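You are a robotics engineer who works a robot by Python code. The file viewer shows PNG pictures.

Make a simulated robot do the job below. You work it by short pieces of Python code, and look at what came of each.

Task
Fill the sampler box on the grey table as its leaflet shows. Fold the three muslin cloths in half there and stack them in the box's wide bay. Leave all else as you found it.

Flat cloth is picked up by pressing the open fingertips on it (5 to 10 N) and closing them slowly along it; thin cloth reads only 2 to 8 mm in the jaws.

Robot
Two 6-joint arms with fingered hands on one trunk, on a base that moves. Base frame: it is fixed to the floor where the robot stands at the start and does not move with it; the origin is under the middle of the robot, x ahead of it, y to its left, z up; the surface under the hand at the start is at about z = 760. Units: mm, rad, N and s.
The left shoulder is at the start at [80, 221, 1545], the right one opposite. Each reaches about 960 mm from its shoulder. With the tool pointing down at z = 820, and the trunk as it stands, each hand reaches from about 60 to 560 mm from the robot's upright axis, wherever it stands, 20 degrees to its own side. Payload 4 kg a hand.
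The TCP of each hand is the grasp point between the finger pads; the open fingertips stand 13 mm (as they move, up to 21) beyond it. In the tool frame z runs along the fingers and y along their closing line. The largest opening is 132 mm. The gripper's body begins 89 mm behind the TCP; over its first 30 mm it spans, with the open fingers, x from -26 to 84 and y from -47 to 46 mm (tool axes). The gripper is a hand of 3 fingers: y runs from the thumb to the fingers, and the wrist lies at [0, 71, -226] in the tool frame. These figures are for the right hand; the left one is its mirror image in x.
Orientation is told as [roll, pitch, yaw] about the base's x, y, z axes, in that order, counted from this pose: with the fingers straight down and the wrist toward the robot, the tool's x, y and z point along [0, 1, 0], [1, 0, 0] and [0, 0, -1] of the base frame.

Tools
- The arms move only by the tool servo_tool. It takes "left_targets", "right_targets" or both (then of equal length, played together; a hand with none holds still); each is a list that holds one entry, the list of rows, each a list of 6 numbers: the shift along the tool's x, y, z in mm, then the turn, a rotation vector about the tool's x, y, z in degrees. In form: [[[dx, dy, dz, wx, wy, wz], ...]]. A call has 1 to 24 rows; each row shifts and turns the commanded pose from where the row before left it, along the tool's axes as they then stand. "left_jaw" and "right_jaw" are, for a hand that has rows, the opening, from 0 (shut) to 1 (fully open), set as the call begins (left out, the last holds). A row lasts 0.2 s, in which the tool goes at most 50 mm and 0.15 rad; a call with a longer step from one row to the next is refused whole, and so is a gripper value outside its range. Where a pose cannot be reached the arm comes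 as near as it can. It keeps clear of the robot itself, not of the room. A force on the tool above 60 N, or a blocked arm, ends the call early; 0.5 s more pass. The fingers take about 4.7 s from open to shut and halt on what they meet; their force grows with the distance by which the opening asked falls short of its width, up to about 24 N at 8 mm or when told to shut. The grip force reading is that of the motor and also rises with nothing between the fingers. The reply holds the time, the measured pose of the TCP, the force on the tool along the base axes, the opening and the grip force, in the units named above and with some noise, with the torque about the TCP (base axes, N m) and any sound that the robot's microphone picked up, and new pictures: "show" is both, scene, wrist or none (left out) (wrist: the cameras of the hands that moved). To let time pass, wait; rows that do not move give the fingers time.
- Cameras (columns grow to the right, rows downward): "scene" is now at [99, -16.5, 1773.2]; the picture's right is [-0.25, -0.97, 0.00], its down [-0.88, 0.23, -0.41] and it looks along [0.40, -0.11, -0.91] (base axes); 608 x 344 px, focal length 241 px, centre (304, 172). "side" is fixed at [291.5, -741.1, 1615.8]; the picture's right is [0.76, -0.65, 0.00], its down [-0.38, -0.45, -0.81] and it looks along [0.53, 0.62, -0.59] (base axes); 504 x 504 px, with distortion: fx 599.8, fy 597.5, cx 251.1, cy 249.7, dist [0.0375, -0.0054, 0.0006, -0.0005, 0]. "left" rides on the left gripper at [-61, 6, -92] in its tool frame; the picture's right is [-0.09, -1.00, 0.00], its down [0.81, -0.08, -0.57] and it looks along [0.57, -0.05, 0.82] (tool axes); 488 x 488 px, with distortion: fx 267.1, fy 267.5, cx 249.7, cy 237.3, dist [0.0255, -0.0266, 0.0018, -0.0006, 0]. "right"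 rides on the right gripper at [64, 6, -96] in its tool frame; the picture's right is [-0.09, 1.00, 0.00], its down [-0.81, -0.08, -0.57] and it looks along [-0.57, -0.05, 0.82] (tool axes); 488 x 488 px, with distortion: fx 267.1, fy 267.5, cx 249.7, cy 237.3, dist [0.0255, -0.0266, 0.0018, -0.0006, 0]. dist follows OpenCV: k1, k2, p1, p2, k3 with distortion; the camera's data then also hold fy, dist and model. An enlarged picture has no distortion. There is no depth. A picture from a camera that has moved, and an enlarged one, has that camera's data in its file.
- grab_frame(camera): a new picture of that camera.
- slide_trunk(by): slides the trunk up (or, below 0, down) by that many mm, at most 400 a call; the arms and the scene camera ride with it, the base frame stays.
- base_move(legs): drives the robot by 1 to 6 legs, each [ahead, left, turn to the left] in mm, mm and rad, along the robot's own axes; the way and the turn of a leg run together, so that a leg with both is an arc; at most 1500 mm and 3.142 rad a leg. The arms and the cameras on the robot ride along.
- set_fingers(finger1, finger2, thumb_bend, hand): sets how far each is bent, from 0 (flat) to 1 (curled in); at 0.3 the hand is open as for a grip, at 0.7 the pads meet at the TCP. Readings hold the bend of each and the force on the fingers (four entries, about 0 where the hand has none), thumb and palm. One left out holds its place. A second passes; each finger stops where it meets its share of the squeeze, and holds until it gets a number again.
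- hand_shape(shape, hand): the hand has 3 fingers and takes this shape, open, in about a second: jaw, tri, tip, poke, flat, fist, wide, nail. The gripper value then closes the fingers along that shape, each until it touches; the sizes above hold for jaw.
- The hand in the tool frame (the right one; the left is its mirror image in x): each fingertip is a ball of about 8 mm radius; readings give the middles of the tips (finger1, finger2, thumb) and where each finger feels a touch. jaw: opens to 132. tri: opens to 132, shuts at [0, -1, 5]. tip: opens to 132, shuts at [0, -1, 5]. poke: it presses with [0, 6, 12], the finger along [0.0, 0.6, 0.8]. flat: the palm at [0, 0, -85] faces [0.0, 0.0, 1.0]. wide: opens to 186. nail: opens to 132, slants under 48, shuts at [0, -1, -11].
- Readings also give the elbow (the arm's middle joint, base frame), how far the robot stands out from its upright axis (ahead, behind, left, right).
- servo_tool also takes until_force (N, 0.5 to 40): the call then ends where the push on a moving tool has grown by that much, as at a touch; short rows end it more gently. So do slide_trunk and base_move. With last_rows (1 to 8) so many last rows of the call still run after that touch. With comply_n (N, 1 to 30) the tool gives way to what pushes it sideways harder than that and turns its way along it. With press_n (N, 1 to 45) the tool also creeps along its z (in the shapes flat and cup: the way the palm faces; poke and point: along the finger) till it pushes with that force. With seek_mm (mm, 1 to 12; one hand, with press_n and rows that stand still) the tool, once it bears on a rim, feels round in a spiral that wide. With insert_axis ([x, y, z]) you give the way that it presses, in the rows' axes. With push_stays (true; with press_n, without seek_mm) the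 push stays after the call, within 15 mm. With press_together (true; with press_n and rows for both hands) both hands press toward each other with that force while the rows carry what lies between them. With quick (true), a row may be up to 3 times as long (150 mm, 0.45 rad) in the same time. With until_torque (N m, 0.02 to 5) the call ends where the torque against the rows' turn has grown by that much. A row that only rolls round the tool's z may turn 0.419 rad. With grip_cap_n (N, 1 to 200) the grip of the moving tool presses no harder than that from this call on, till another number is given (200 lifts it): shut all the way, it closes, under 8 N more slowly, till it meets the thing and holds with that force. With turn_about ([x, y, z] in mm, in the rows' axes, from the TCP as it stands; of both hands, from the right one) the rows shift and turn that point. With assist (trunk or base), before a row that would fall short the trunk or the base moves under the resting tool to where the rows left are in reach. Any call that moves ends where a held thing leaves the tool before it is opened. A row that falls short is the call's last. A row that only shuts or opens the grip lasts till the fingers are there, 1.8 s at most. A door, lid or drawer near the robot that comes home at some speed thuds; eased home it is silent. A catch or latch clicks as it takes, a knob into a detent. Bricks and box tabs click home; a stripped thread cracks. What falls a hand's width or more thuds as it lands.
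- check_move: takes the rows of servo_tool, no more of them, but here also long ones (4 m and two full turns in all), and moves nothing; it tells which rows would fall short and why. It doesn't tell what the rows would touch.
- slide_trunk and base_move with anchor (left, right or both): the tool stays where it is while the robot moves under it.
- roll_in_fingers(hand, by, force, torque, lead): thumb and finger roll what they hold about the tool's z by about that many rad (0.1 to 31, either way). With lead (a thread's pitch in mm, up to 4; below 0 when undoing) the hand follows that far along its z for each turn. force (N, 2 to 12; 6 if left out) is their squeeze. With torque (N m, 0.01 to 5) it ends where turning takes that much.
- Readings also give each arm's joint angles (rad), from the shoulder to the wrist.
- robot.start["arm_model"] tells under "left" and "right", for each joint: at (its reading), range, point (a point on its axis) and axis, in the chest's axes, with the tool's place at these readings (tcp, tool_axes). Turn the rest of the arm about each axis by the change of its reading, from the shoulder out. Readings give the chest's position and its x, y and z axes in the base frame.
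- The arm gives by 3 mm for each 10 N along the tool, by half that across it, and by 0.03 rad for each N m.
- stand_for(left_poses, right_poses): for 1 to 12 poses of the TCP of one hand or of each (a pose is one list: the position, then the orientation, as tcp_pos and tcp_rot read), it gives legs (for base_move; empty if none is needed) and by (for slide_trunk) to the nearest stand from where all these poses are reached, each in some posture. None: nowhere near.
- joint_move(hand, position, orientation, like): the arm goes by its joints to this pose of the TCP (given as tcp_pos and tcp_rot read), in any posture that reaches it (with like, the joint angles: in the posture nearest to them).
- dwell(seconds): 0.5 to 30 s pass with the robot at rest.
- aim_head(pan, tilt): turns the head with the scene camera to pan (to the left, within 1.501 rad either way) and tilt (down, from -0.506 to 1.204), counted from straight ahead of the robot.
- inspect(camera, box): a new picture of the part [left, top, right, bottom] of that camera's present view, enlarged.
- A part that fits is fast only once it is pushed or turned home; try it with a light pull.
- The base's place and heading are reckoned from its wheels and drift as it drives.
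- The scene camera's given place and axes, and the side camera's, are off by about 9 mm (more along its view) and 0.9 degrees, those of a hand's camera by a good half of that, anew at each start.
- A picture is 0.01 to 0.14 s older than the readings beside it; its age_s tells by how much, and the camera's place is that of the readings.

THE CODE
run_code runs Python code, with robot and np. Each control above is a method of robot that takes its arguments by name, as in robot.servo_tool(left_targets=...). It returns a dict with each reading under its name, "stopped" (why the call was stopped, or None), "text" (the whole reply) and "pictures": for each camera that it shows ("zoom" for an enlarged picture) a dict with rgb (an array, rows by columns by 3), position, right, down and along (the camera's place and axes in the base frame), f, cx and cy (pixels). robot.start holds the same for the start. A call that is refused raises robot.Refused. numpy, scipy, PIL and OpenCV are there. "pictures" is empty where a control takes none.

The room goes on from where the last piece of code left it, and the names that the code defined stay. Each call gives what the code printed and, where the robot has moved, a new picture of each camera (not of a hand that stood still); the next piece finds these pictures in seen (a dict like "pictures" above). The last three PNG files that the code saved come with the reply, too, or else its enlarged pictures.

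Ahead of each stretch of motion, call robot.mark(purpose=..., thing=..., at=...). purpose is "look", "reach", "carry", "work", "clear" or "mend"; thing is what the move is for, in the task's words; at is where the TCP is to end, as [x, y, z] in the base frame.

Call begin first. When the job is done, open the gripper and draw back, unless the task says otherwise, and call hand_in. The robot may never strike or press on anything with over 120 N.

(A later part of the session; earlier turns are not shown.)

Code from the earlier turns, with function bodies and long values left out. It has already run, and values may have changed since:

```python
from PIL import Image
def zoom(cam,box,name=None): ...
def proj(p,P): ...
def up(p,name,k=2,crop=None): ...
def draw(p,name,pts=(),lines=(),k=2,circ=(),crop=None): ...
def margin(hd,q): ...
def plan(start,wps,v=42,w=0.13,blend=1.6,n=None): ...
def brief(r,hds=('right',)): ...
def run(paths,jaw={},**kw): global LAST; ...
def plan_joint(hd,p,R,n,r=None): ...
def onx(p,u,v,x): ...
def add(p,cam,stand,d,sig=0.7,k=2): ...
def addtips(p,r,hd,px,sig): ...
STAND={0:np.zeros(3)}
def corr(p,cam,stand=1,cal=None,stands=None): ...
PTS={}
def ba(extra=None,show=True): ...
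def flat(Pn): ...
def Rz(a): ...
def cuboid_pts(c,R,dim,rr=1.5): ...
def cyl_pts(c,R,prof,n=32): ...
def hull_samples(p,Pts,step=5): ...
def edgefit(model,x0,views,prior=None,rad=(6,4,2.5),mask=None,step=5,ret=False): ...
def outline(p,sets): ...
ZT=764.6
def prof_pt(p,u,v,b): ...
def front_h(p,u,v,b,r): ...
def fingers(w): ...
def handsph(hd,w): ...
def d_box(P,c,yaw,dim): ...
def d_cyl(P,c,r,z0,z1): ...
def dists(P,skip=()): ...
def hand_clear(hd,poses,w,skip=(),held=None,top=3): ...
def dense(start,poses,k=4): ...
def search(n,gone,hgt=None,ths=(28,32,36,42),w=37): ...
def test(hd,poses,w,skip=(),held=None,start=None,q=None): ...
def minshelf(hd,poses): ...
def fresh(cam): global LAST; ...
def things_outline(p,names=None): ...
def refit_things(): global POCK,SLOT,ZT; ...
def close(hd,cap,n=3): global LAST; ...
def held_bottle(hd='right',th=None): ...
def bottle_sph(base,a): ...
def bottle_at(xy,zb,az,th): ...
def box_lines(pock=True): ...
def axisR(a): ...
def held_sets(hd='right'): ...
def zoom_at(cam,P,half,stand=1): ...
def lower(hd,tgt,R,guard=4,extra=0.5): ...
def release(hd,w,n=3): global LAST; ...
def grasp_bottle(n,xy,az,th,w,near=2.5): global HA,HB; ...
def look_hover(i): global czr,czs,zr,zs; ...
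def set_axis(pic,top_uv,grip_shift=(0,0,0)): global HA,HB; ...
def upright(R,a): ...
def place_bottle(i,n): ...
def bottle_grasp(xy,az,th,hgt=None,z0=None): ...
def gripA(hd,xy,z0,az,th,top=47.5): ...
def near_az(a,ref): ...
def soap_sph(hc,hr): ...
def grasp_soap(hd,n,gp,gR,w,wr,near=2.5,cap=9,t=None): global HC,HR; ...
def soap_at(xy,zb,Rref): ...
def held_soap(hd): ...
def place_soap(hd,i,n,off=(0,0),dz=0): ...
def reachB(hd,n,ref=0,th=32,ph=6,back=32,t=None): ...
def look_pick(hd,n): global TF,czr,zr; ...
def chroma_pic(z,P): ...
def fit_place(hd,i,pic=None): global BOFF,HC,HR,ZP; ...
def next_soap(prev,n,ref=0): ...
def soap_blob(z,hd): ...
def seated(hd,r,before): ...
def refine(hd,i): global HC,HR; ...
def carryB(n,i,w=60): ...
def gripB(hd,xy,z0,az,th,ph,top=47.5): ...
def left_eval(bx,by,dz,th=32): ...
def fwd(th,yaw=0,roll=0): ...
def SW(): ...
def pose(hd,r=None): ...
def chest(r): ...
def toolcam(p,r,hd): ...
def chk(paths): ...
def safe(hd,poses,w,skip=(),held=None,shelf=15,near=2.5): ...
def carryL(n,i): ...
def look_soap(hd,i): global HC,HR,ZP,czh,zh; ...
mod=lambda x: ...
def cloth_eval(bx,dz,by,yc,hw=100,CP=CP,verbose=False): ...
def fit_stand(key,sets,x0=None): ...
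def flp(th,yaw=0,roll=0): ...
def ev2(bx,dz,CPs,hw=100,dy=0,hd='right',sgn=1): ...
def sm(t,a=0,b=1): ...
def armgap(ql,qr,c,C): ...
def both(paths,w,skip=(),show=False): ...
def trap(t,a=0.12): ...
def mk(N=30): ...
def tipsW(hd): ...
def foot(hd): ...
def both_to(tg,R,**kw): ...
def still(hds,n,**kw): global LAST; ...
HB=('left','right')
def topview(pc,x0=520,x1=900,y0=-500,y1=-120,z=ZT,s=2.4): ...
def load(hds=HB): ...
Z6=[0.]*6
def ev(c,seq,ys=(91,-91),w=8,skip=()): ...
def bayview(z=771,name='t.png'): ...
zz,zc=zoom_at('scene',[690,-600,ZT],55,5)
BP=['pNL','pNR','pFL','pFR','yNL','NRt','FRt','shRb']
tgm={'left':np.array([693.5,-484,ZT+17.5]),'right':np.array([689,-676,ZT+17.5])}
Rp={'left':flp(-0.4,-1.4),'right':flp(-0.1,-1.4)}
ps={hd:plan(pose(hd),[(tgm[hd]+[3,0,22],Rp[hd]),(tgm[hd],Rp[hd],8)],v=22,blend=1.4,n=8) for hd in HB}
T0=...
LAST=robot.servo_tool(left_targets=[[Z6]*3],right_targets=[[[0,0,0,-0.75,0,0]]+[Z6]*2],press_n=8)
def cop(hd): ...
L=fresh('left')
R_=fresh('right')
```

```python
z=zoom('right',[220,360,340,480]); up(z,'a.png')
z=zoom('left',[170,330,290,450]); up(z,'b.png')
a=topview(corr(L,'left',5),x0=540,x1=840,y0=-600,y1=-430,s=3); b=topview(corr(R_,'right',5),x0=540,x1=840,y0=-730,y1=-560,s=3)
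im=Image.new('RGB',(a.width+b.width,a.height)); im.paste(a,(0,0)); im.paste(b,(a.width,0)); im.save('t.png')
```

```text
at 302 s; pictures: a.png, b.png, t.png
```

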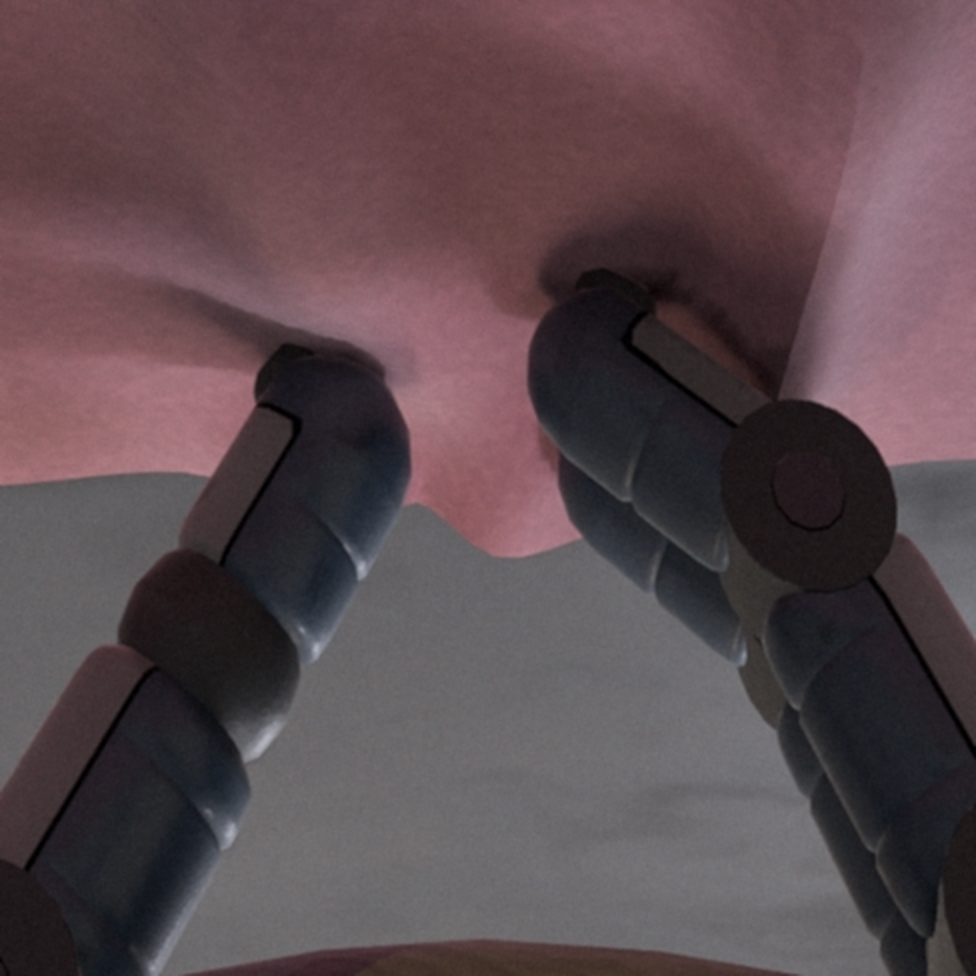

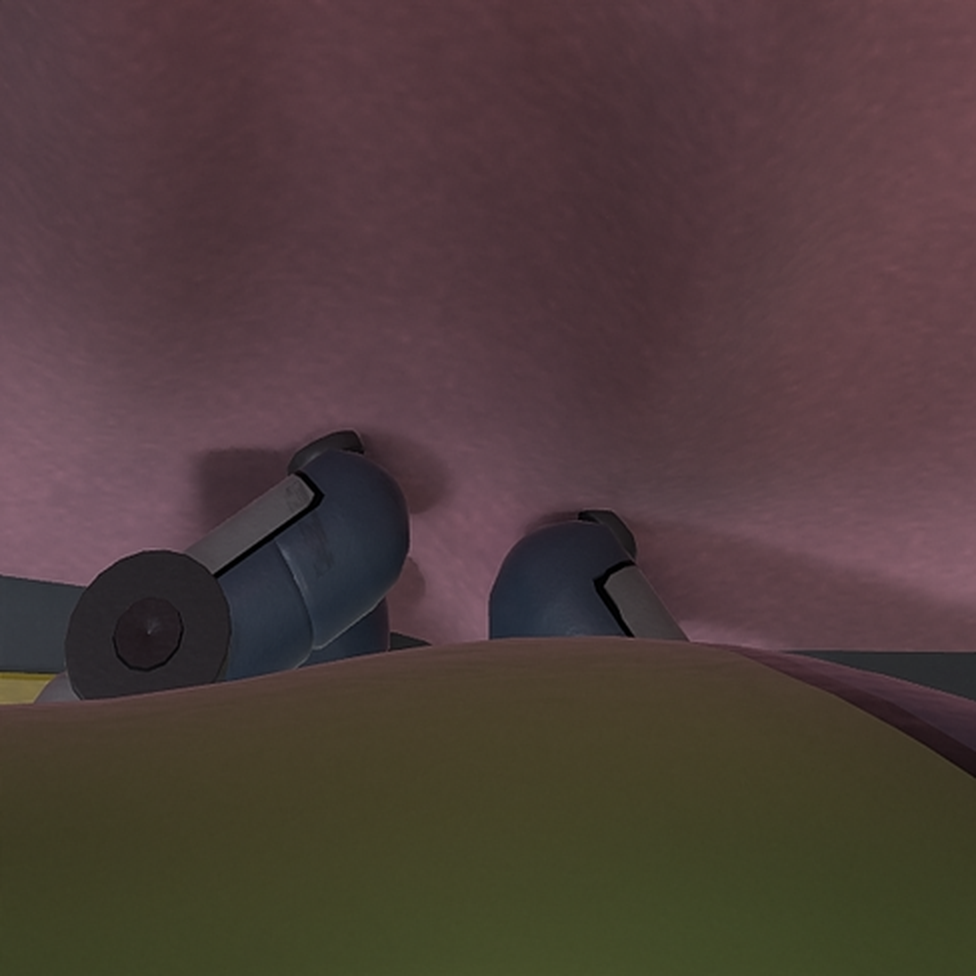

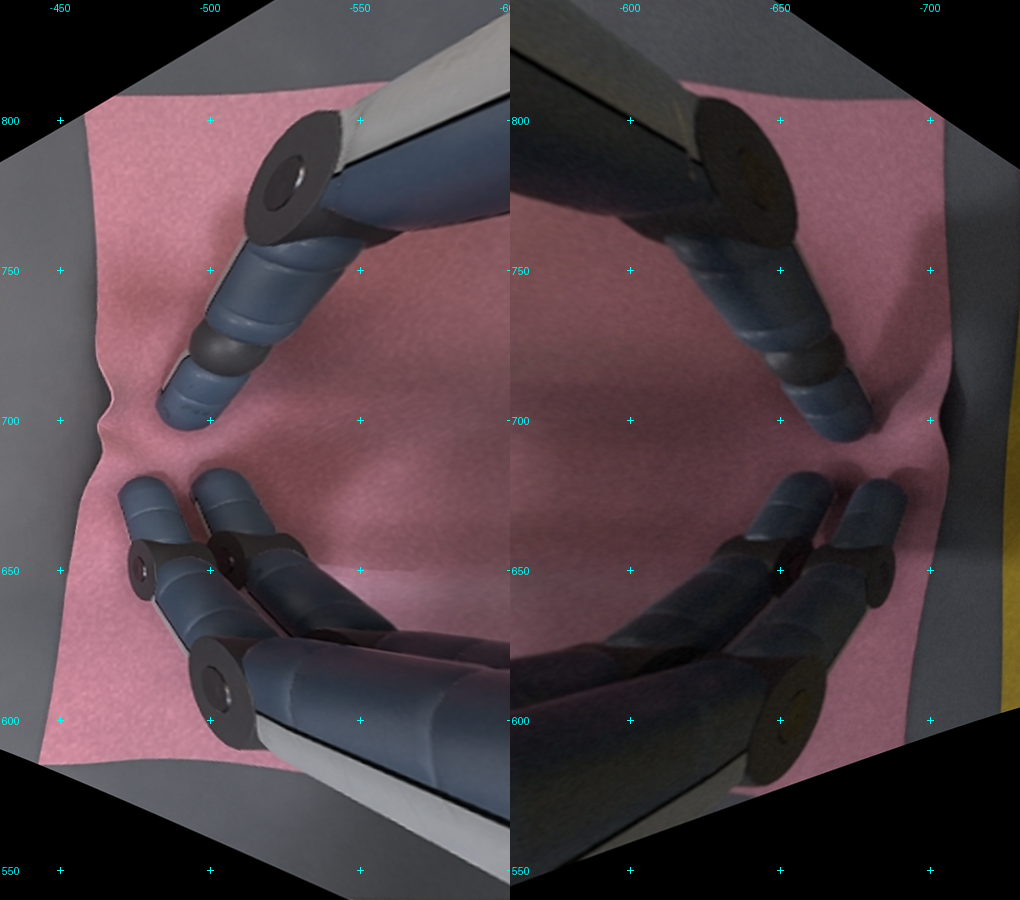

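```python
r=still(HB,3,press_n=7,left_jaw=0.0,right_jaw=0.0,grip_cap_n=13); load()
L=fresh('left'); R_=fresh('right'); up(L,'l.png'); up(R_,'r.png')
z=zoom('right',[220,360,340,480]); up(z,'a.png')
```

```text
t 303.4 stopped None chest [237.8, -581.3, 1511.7]
left [699.1, -479.5, 772.3] [-0.007, -0.005, 3.133] F [-4.0, 0.4, 7.8] w 9.7 g 13.0 ff [0.1, 0.0, 0.0, 0.1, 0.0, 0.1] tips [[-12.0, 7.7, 2.9], [12.5, 7.3, 2.6], [0.7, -5.2, 0.1]]
right [697.2, -670.0, 771.9] [0.0, -0.012, 3.126] F [-2.0, 0.6, 6.9] w 9.3 g 13.3 ff [0.0, 0.0, 0.1, 0.0, 0.0, 0.0] tips [[11.6, 6.7, 3.1], [-12.2, 9.6, 3.0], [0.1, -5.0, -0.1]]
  left F [-3.8  0.3  7.7] centre of push x,y [ 7.7 -0.5] None
  right F [-2.4  0.9  6.4] centre of push x,y [12.7 -0.3] None
at 303 s; pictures: scene, right, left, side, l.png, r.png, a.png
```

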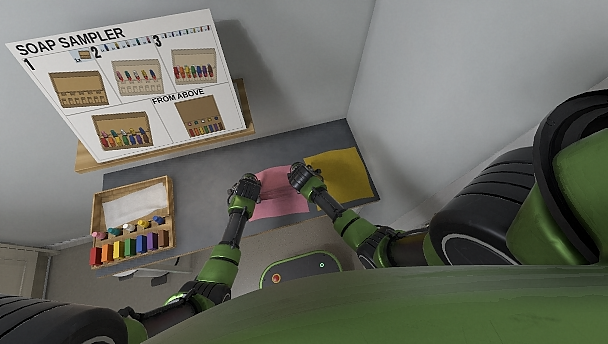

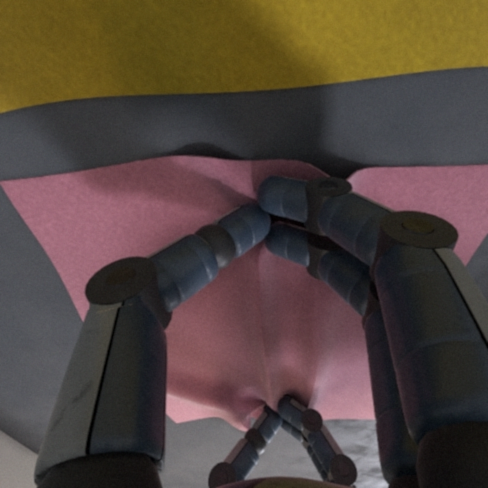

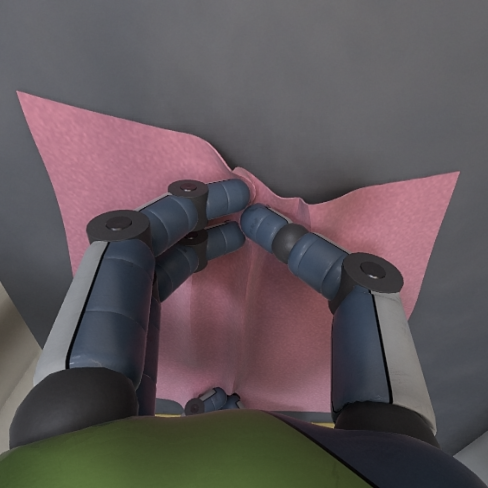

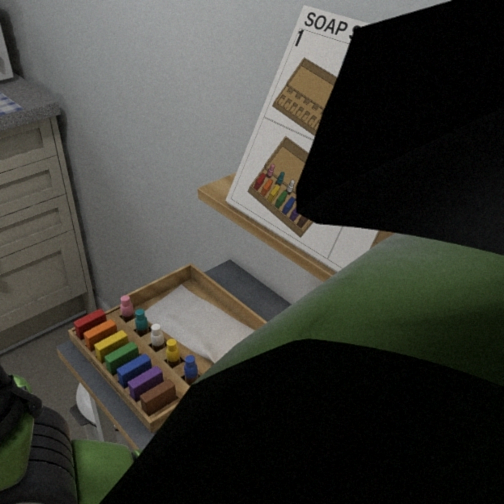

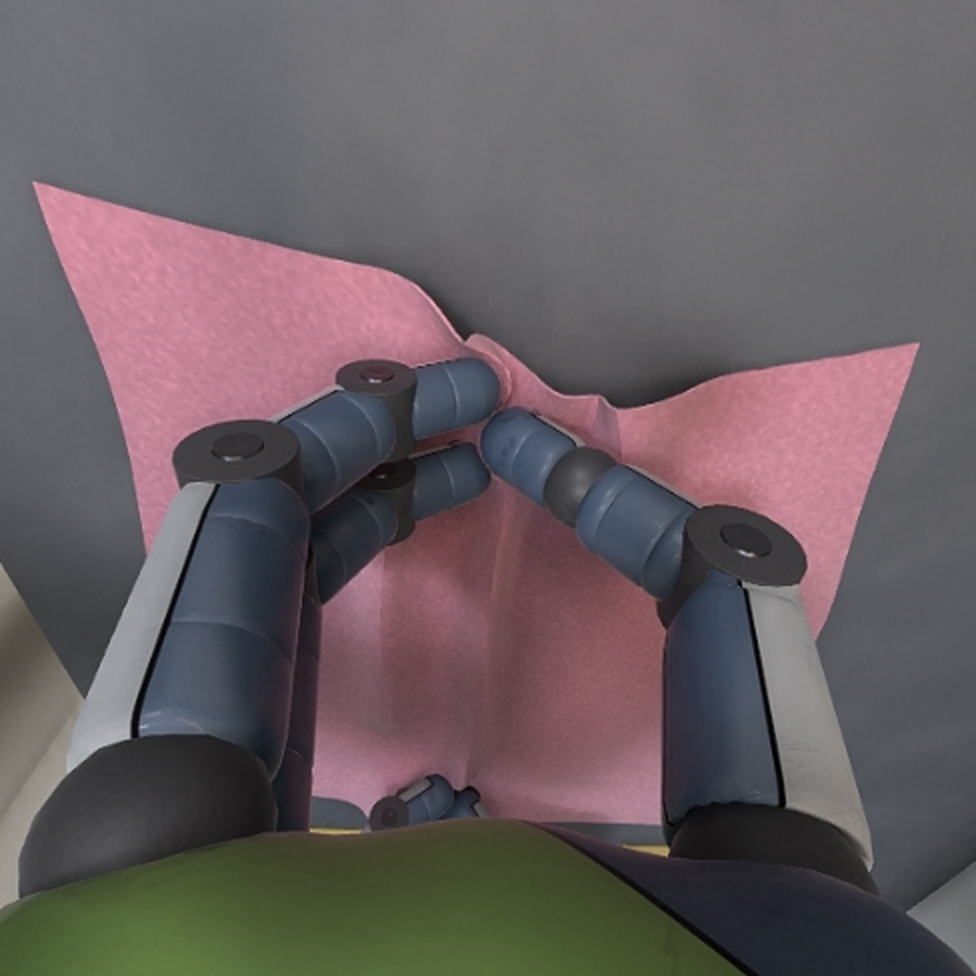

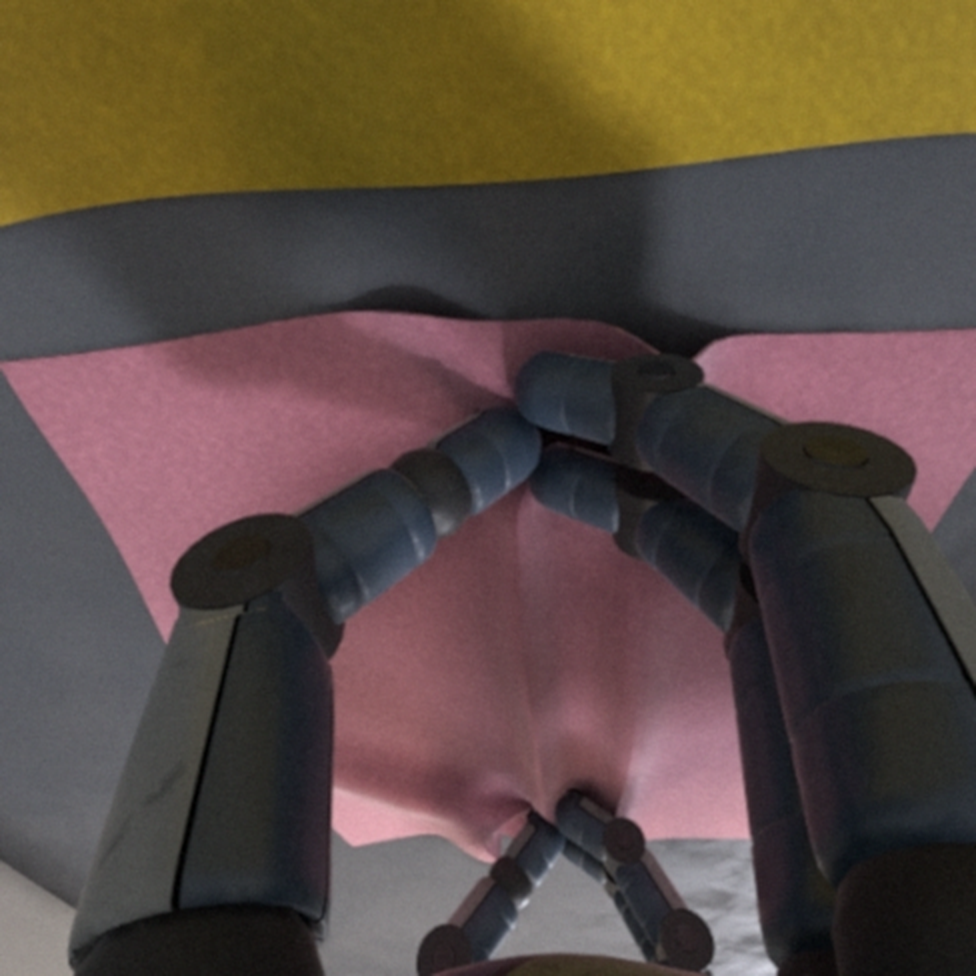

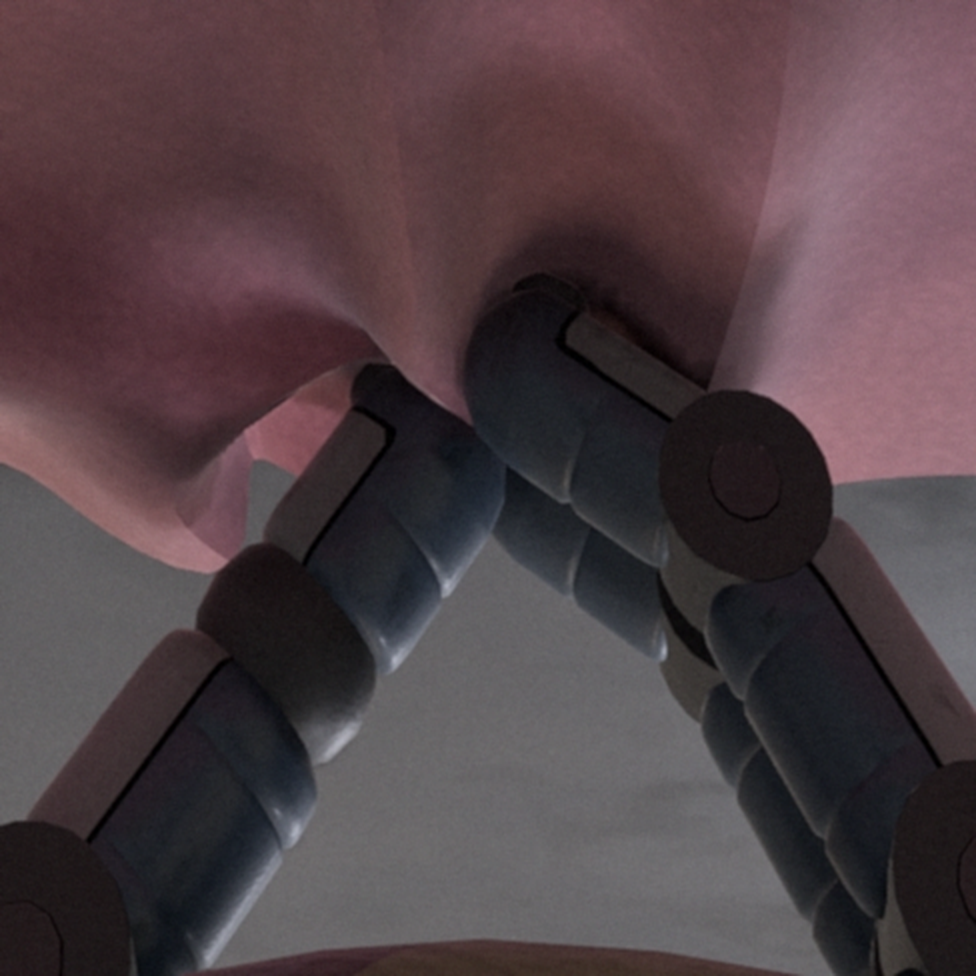

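```python
ps={hd:[(pose(hd)[0]+[0,0,z_],pose(hd)[1]) for z_ in (3,7,13,20)] for hd in HB}
run(ps)
L=fresh('left'); R_=fresh('right'); up(L,'l.png'); up(R_,'r.png')
z=zoom('right',[220,360,340,480]); up(z,'a.png')
```

```text
t 305.0 stopped stopped in row 4 (right hand): the held thing left the tool; the commanded pose is now the measured one chest [240.3, -581.5, 1511.5]
left [699.7, -479.1, 790.1] [-0.003, -0.005, 3.133] F [-0.5, 0.4, 0.0] w 5.3 g 13.1 ff [0.0, 0.0, 0.1, 0.0, 0.0, 0.0] tips [[-11.9, 6.3, 2.9], [11.9, 7.2, 3.1], [-0.1, -4.8, 0.9]]
right [697.5, -670.3, 789.3] [0.002, -0.014, 3.124] F [0.5, -0.2, -0.3] w 0.0 g 3.2 ff [0.0, 0.0, 0.0, 0.1, 0.1, 0.0] tips [[11.4, 7.0, 5.4], [-11.7, 6.1, 6.0], [-0.1, -6.2, 3.6]]
  > stopped in row 4 (right hand): the held thing left the tool; the commanded pose is now the measured one
  err left [ 0.6  0.4 -2.2] [-0.2  0.   0. ]
  err right [ 0.3 -0.3 -2.6] [-0.1  0.1 -0.1]
at 305 s; pictures: scene, right, left, side, l.png, r.png, a.png
```

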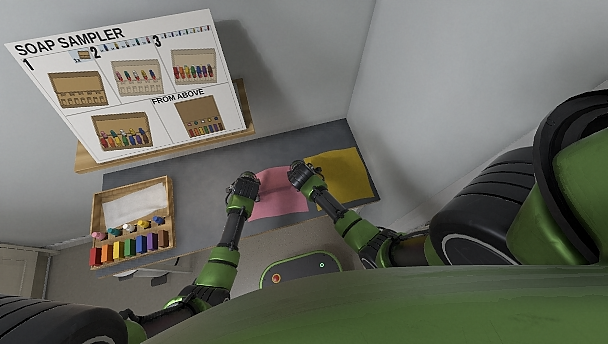

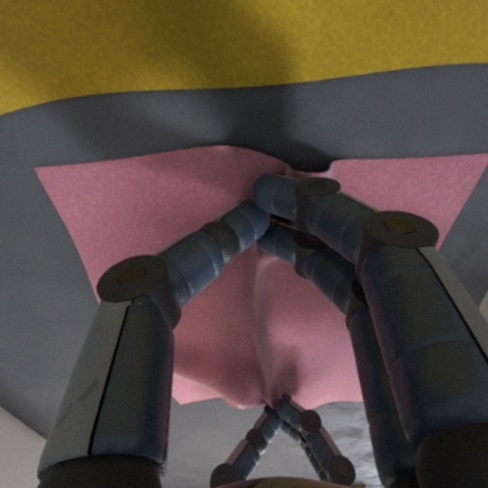

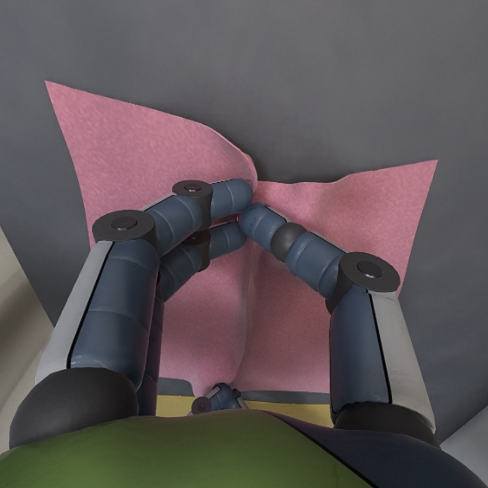

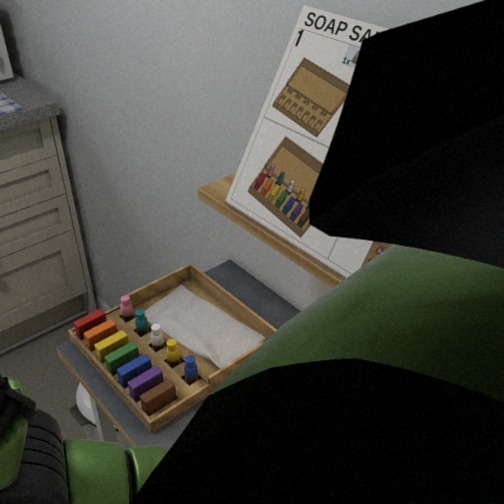

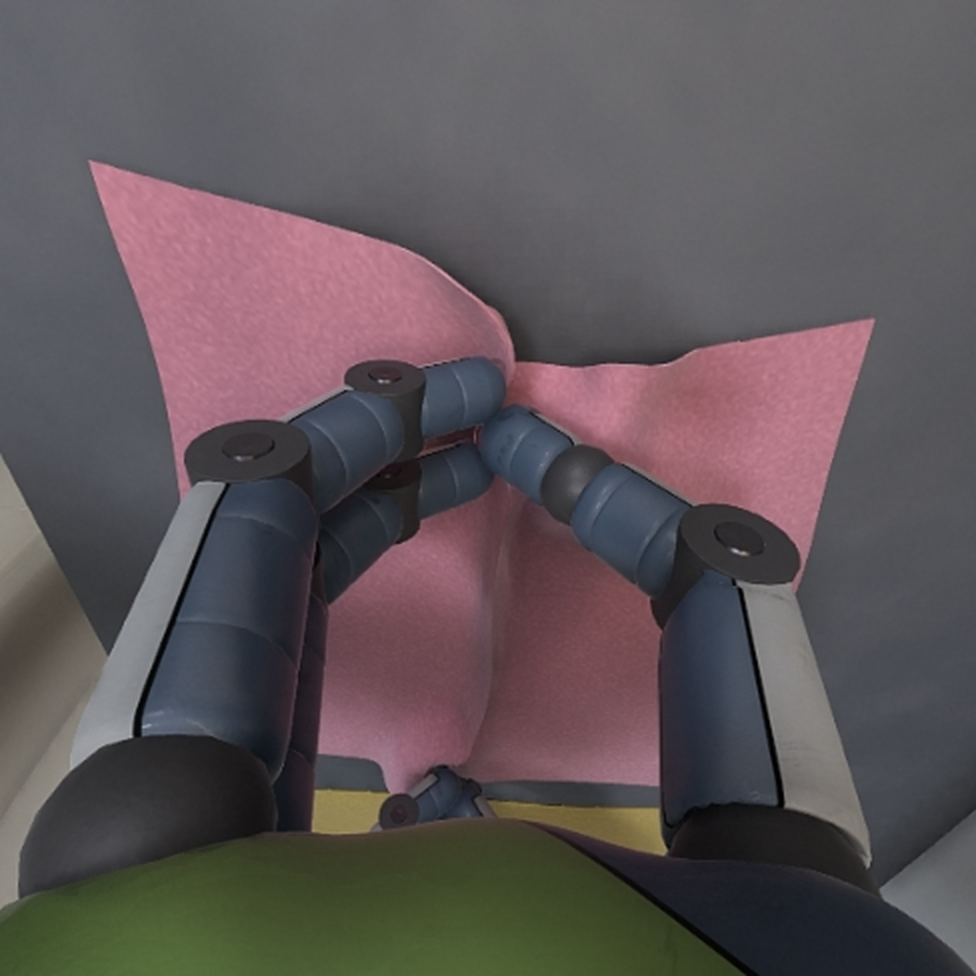

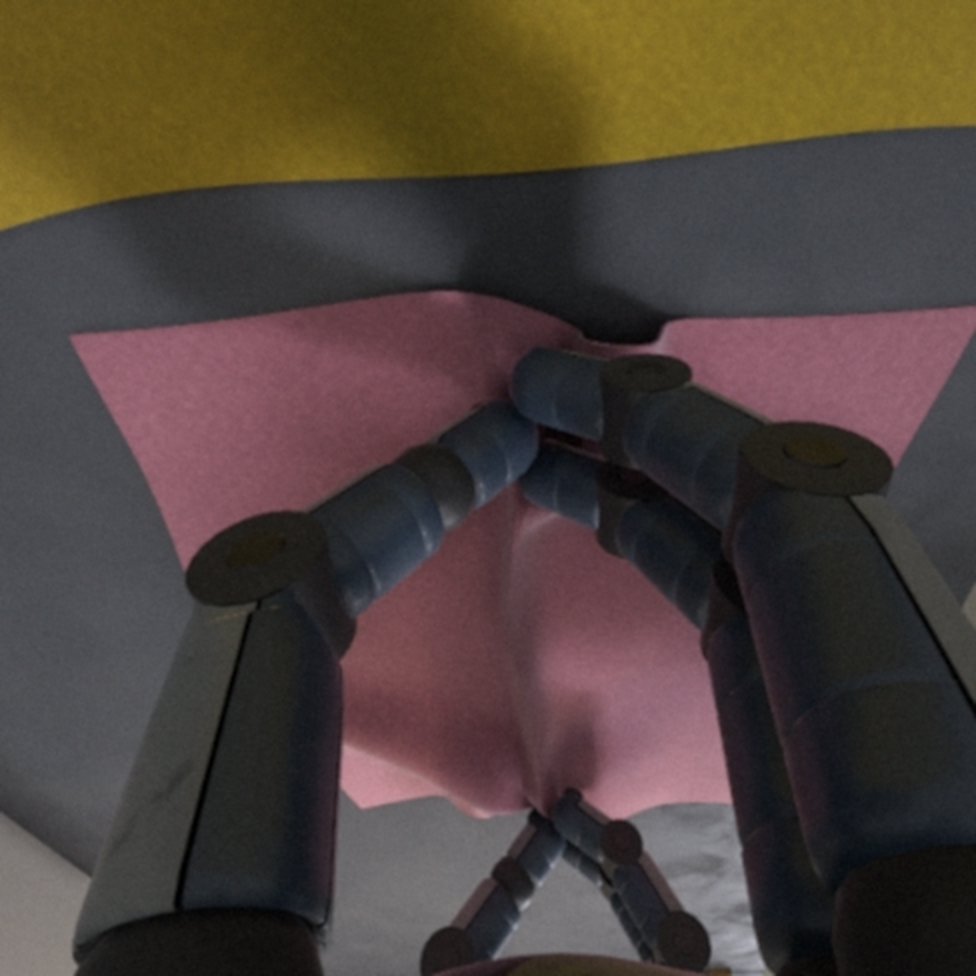

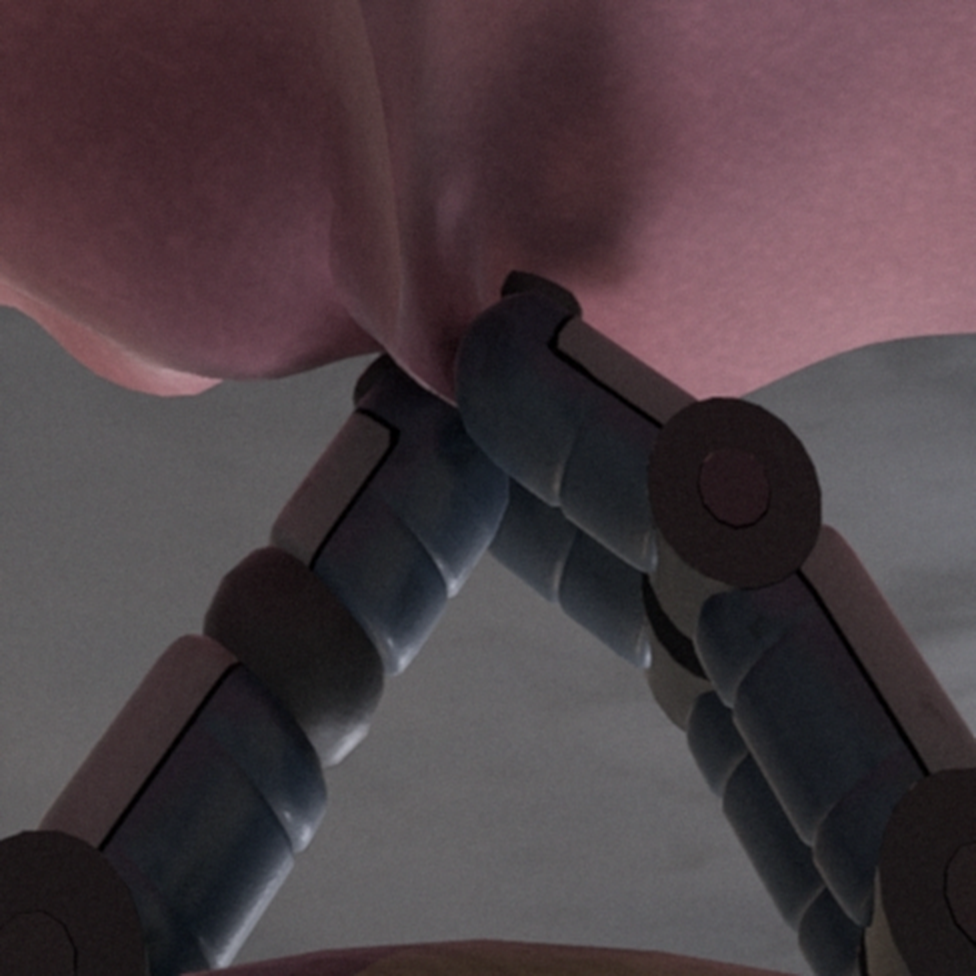

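```python
robot.mark(purpose='mend',thing='pink muslin cloth',at=[689,-674,774])
a=topview(corr(L,'left',5),x0=540,x1=840,y0=-600,y1=-430,s=3); b=topview(corr(R_,'right',5),x0=540,x1=840,y0=-730,y1=-560,s=3)
im=Image.new('RGB',(a.width+b.width,a.height)); im.paste(a,(0,0)); im.paste(b,(a.width,0)); im.save('t.png')
p,R=pose('right'); Rr=flp(-0.5,-1.4); t_=np.array([688,-672,ZT+17])
run({'right':[(p+[0,0,2],R)]*4+plan((p+[0,0,2],R),[(t_,Rr)],v=4.5,blend=1,n=4)},jaw={'right':40/132})
T0['right']=(np.array(LAST['right_ft_force']),np.array(LAST['right_wrist_torque']))
r=still(('right',),5,press_n=7); load(('right',)); print(LAST['left_gripper_width'],LAST['left_grip_force'])
R_=fresh('right'); up(R_,'r.png'); z=zoom('left',[170,330,290,450]); up(z,'b.png')
```

```text
t 307.3 stopped None chest [240.3, -581.4, 1511.5]
right [696.8, -666.1, 778.7] [0.004, -0.007, 3.133] F [0.6, 0.1, 0.6] w 39.7 g 0.0 ff [0.1, 0.1, 0.1, 0.0, 0.0, 0.0] tips [[12.3, 28.7, 4.1], [-12.5, 28.1, 5.3], [0.2, -29.0, 4.3]]
  err right [-0.   0.2  0.5] [-0.2 -0.1  0.2]
t 308.9 stopped None chest [239.0, -581.4, 1511.6]
right [696.8, -666.0, 774.9] [0.002, -0.007, 3.133] F [-1.6, -0.1, 8.7] w 39.7 g 0.0 ff [0.1, 0.1, 0.0, 0.1, 0.0, 0.0] tips [[12.3, 28.7, 4.1], [-12.6, 29.1, 5.1], [0.2, -29.0, 4.3]]
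  right F [-2.2 -0.2  8.1] centre of push x,y [-7.6  4. ] None
5.3 13.2
at 309 s; pictures: scene, right, side, t.png, r.png, b.png
```

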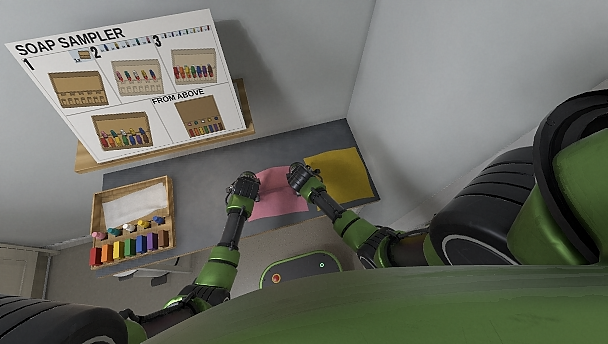

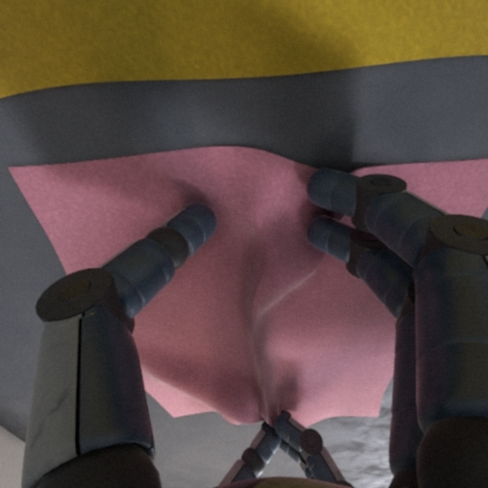

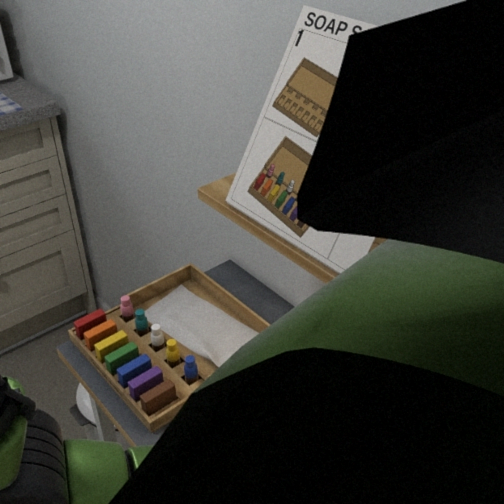

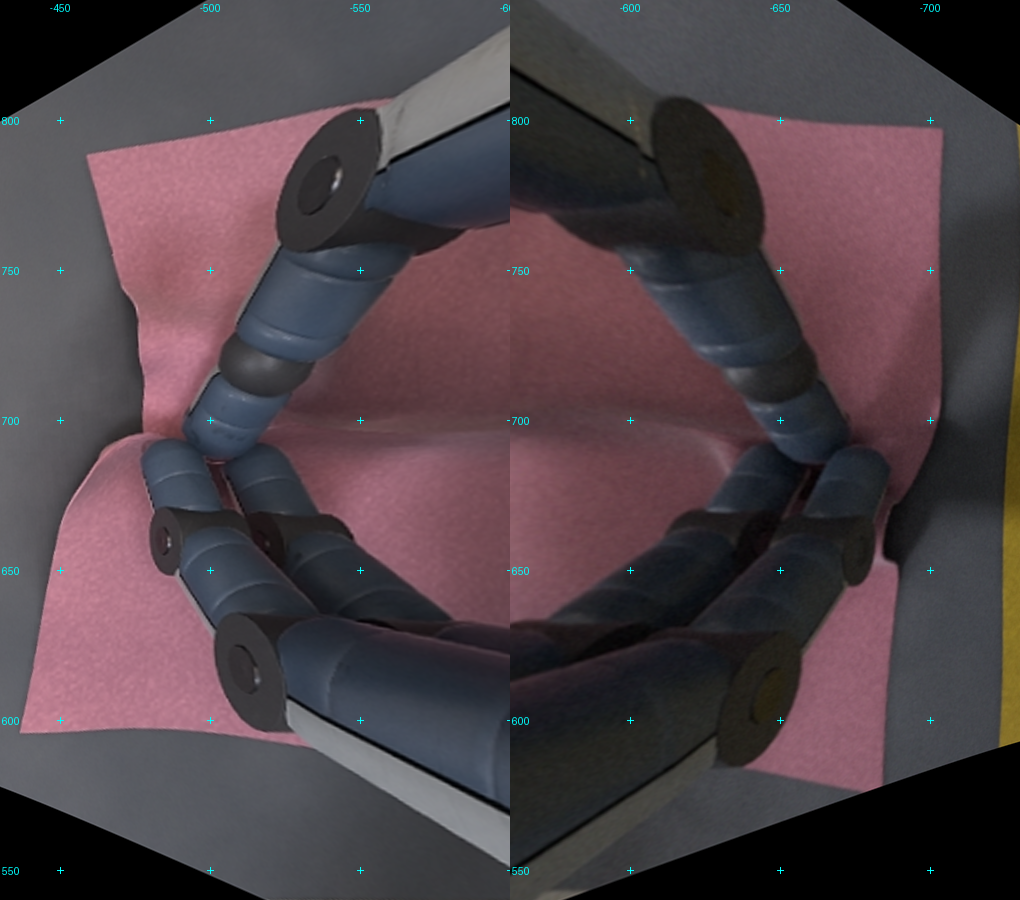

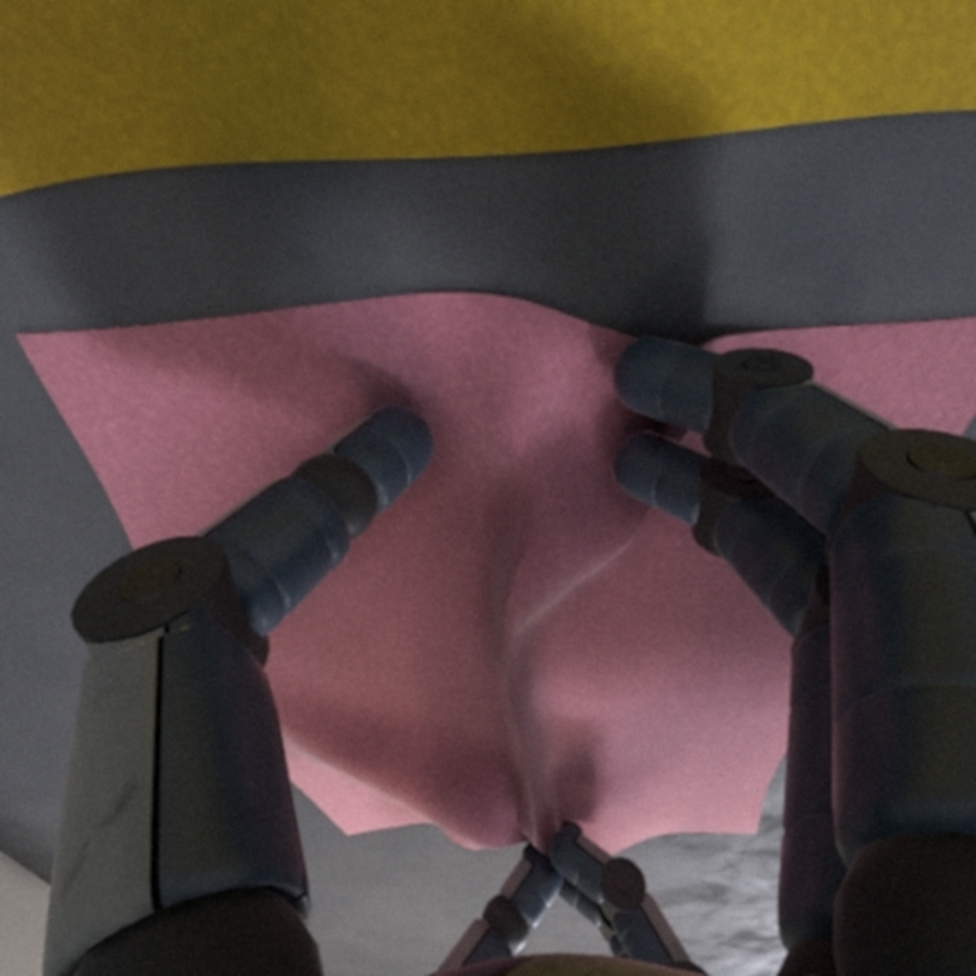

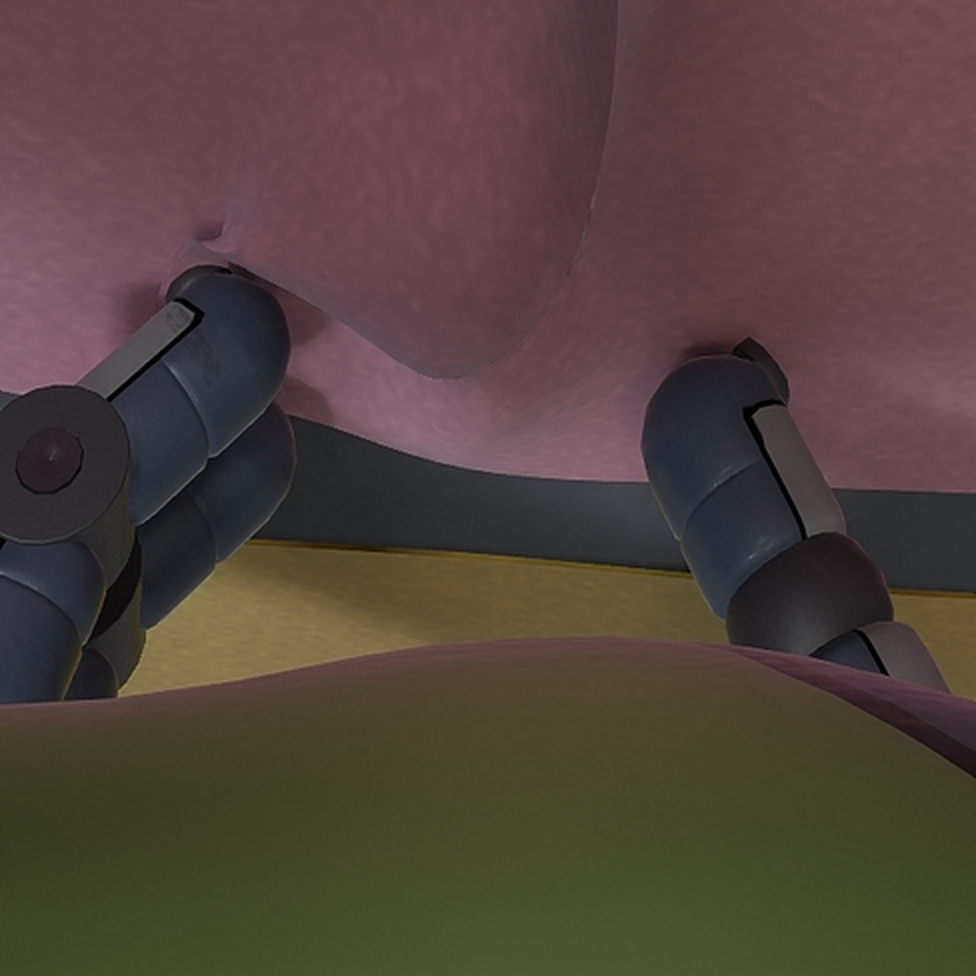

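```python
r=still(('right',),2,press_n=8,right_jaw=26/132,grip_cap_n=13); load(('right',))
R_=fresh('right'); up(R_,'r0.png')
r=still(('right',),3,press_n=7,right_jaw=0.0); load(('right',))
R_=fresh('right'); up(R_,'r.png'); z=zoom('left',[170,330,290,450]); up(z,'b.png')
```

```text
t 310.3 stopped stopped in row 2 (right hand): the held thing left the tool; the commanded pose is now the measured one chest [239.6, -581.4, 1511.6]
right [697.3, -665.6, 774.9] [0.004, -0.003, 3.133] F [0.0, -0.3, 5.5] w 25.3 g 0.0 ff [0.1, 0.0, 0.0, 0.0, 0.1, 0.0] tips [[12.7, 21.9, 4.7], [-12.2, 20.2, 5.3], [0.5, -22.1, 4.2]]
  > stopped in row 2 (right hand): the held thing left the tool; the commanded pose is now the measured one
  right F [-0.6 -0.4  4.9] centre of push x,y [13.8 -5.1] None
t 312.6 stopped None chest [239.0, -581.3, 1511.6]
right [697.1, -665.9, 772.6] [0.002, -0.003, 3.135] F [0.1, 0.8, 7.0] w 9.9 g 13.7 ff [0.1, 0.1, 0.0, 0.0, 0.0, 0.0] tips [[13.3, 6.8, 2.6], [-11.8, 10.7, 3.0], [-0.2, -7.2, 1.1]]
  right F [-0.5  0.7  6.4] centre of push x,y [7.3 3.3] None
at 313 s; pictures: scene, right, side, r0.png, r.png, b.png
```

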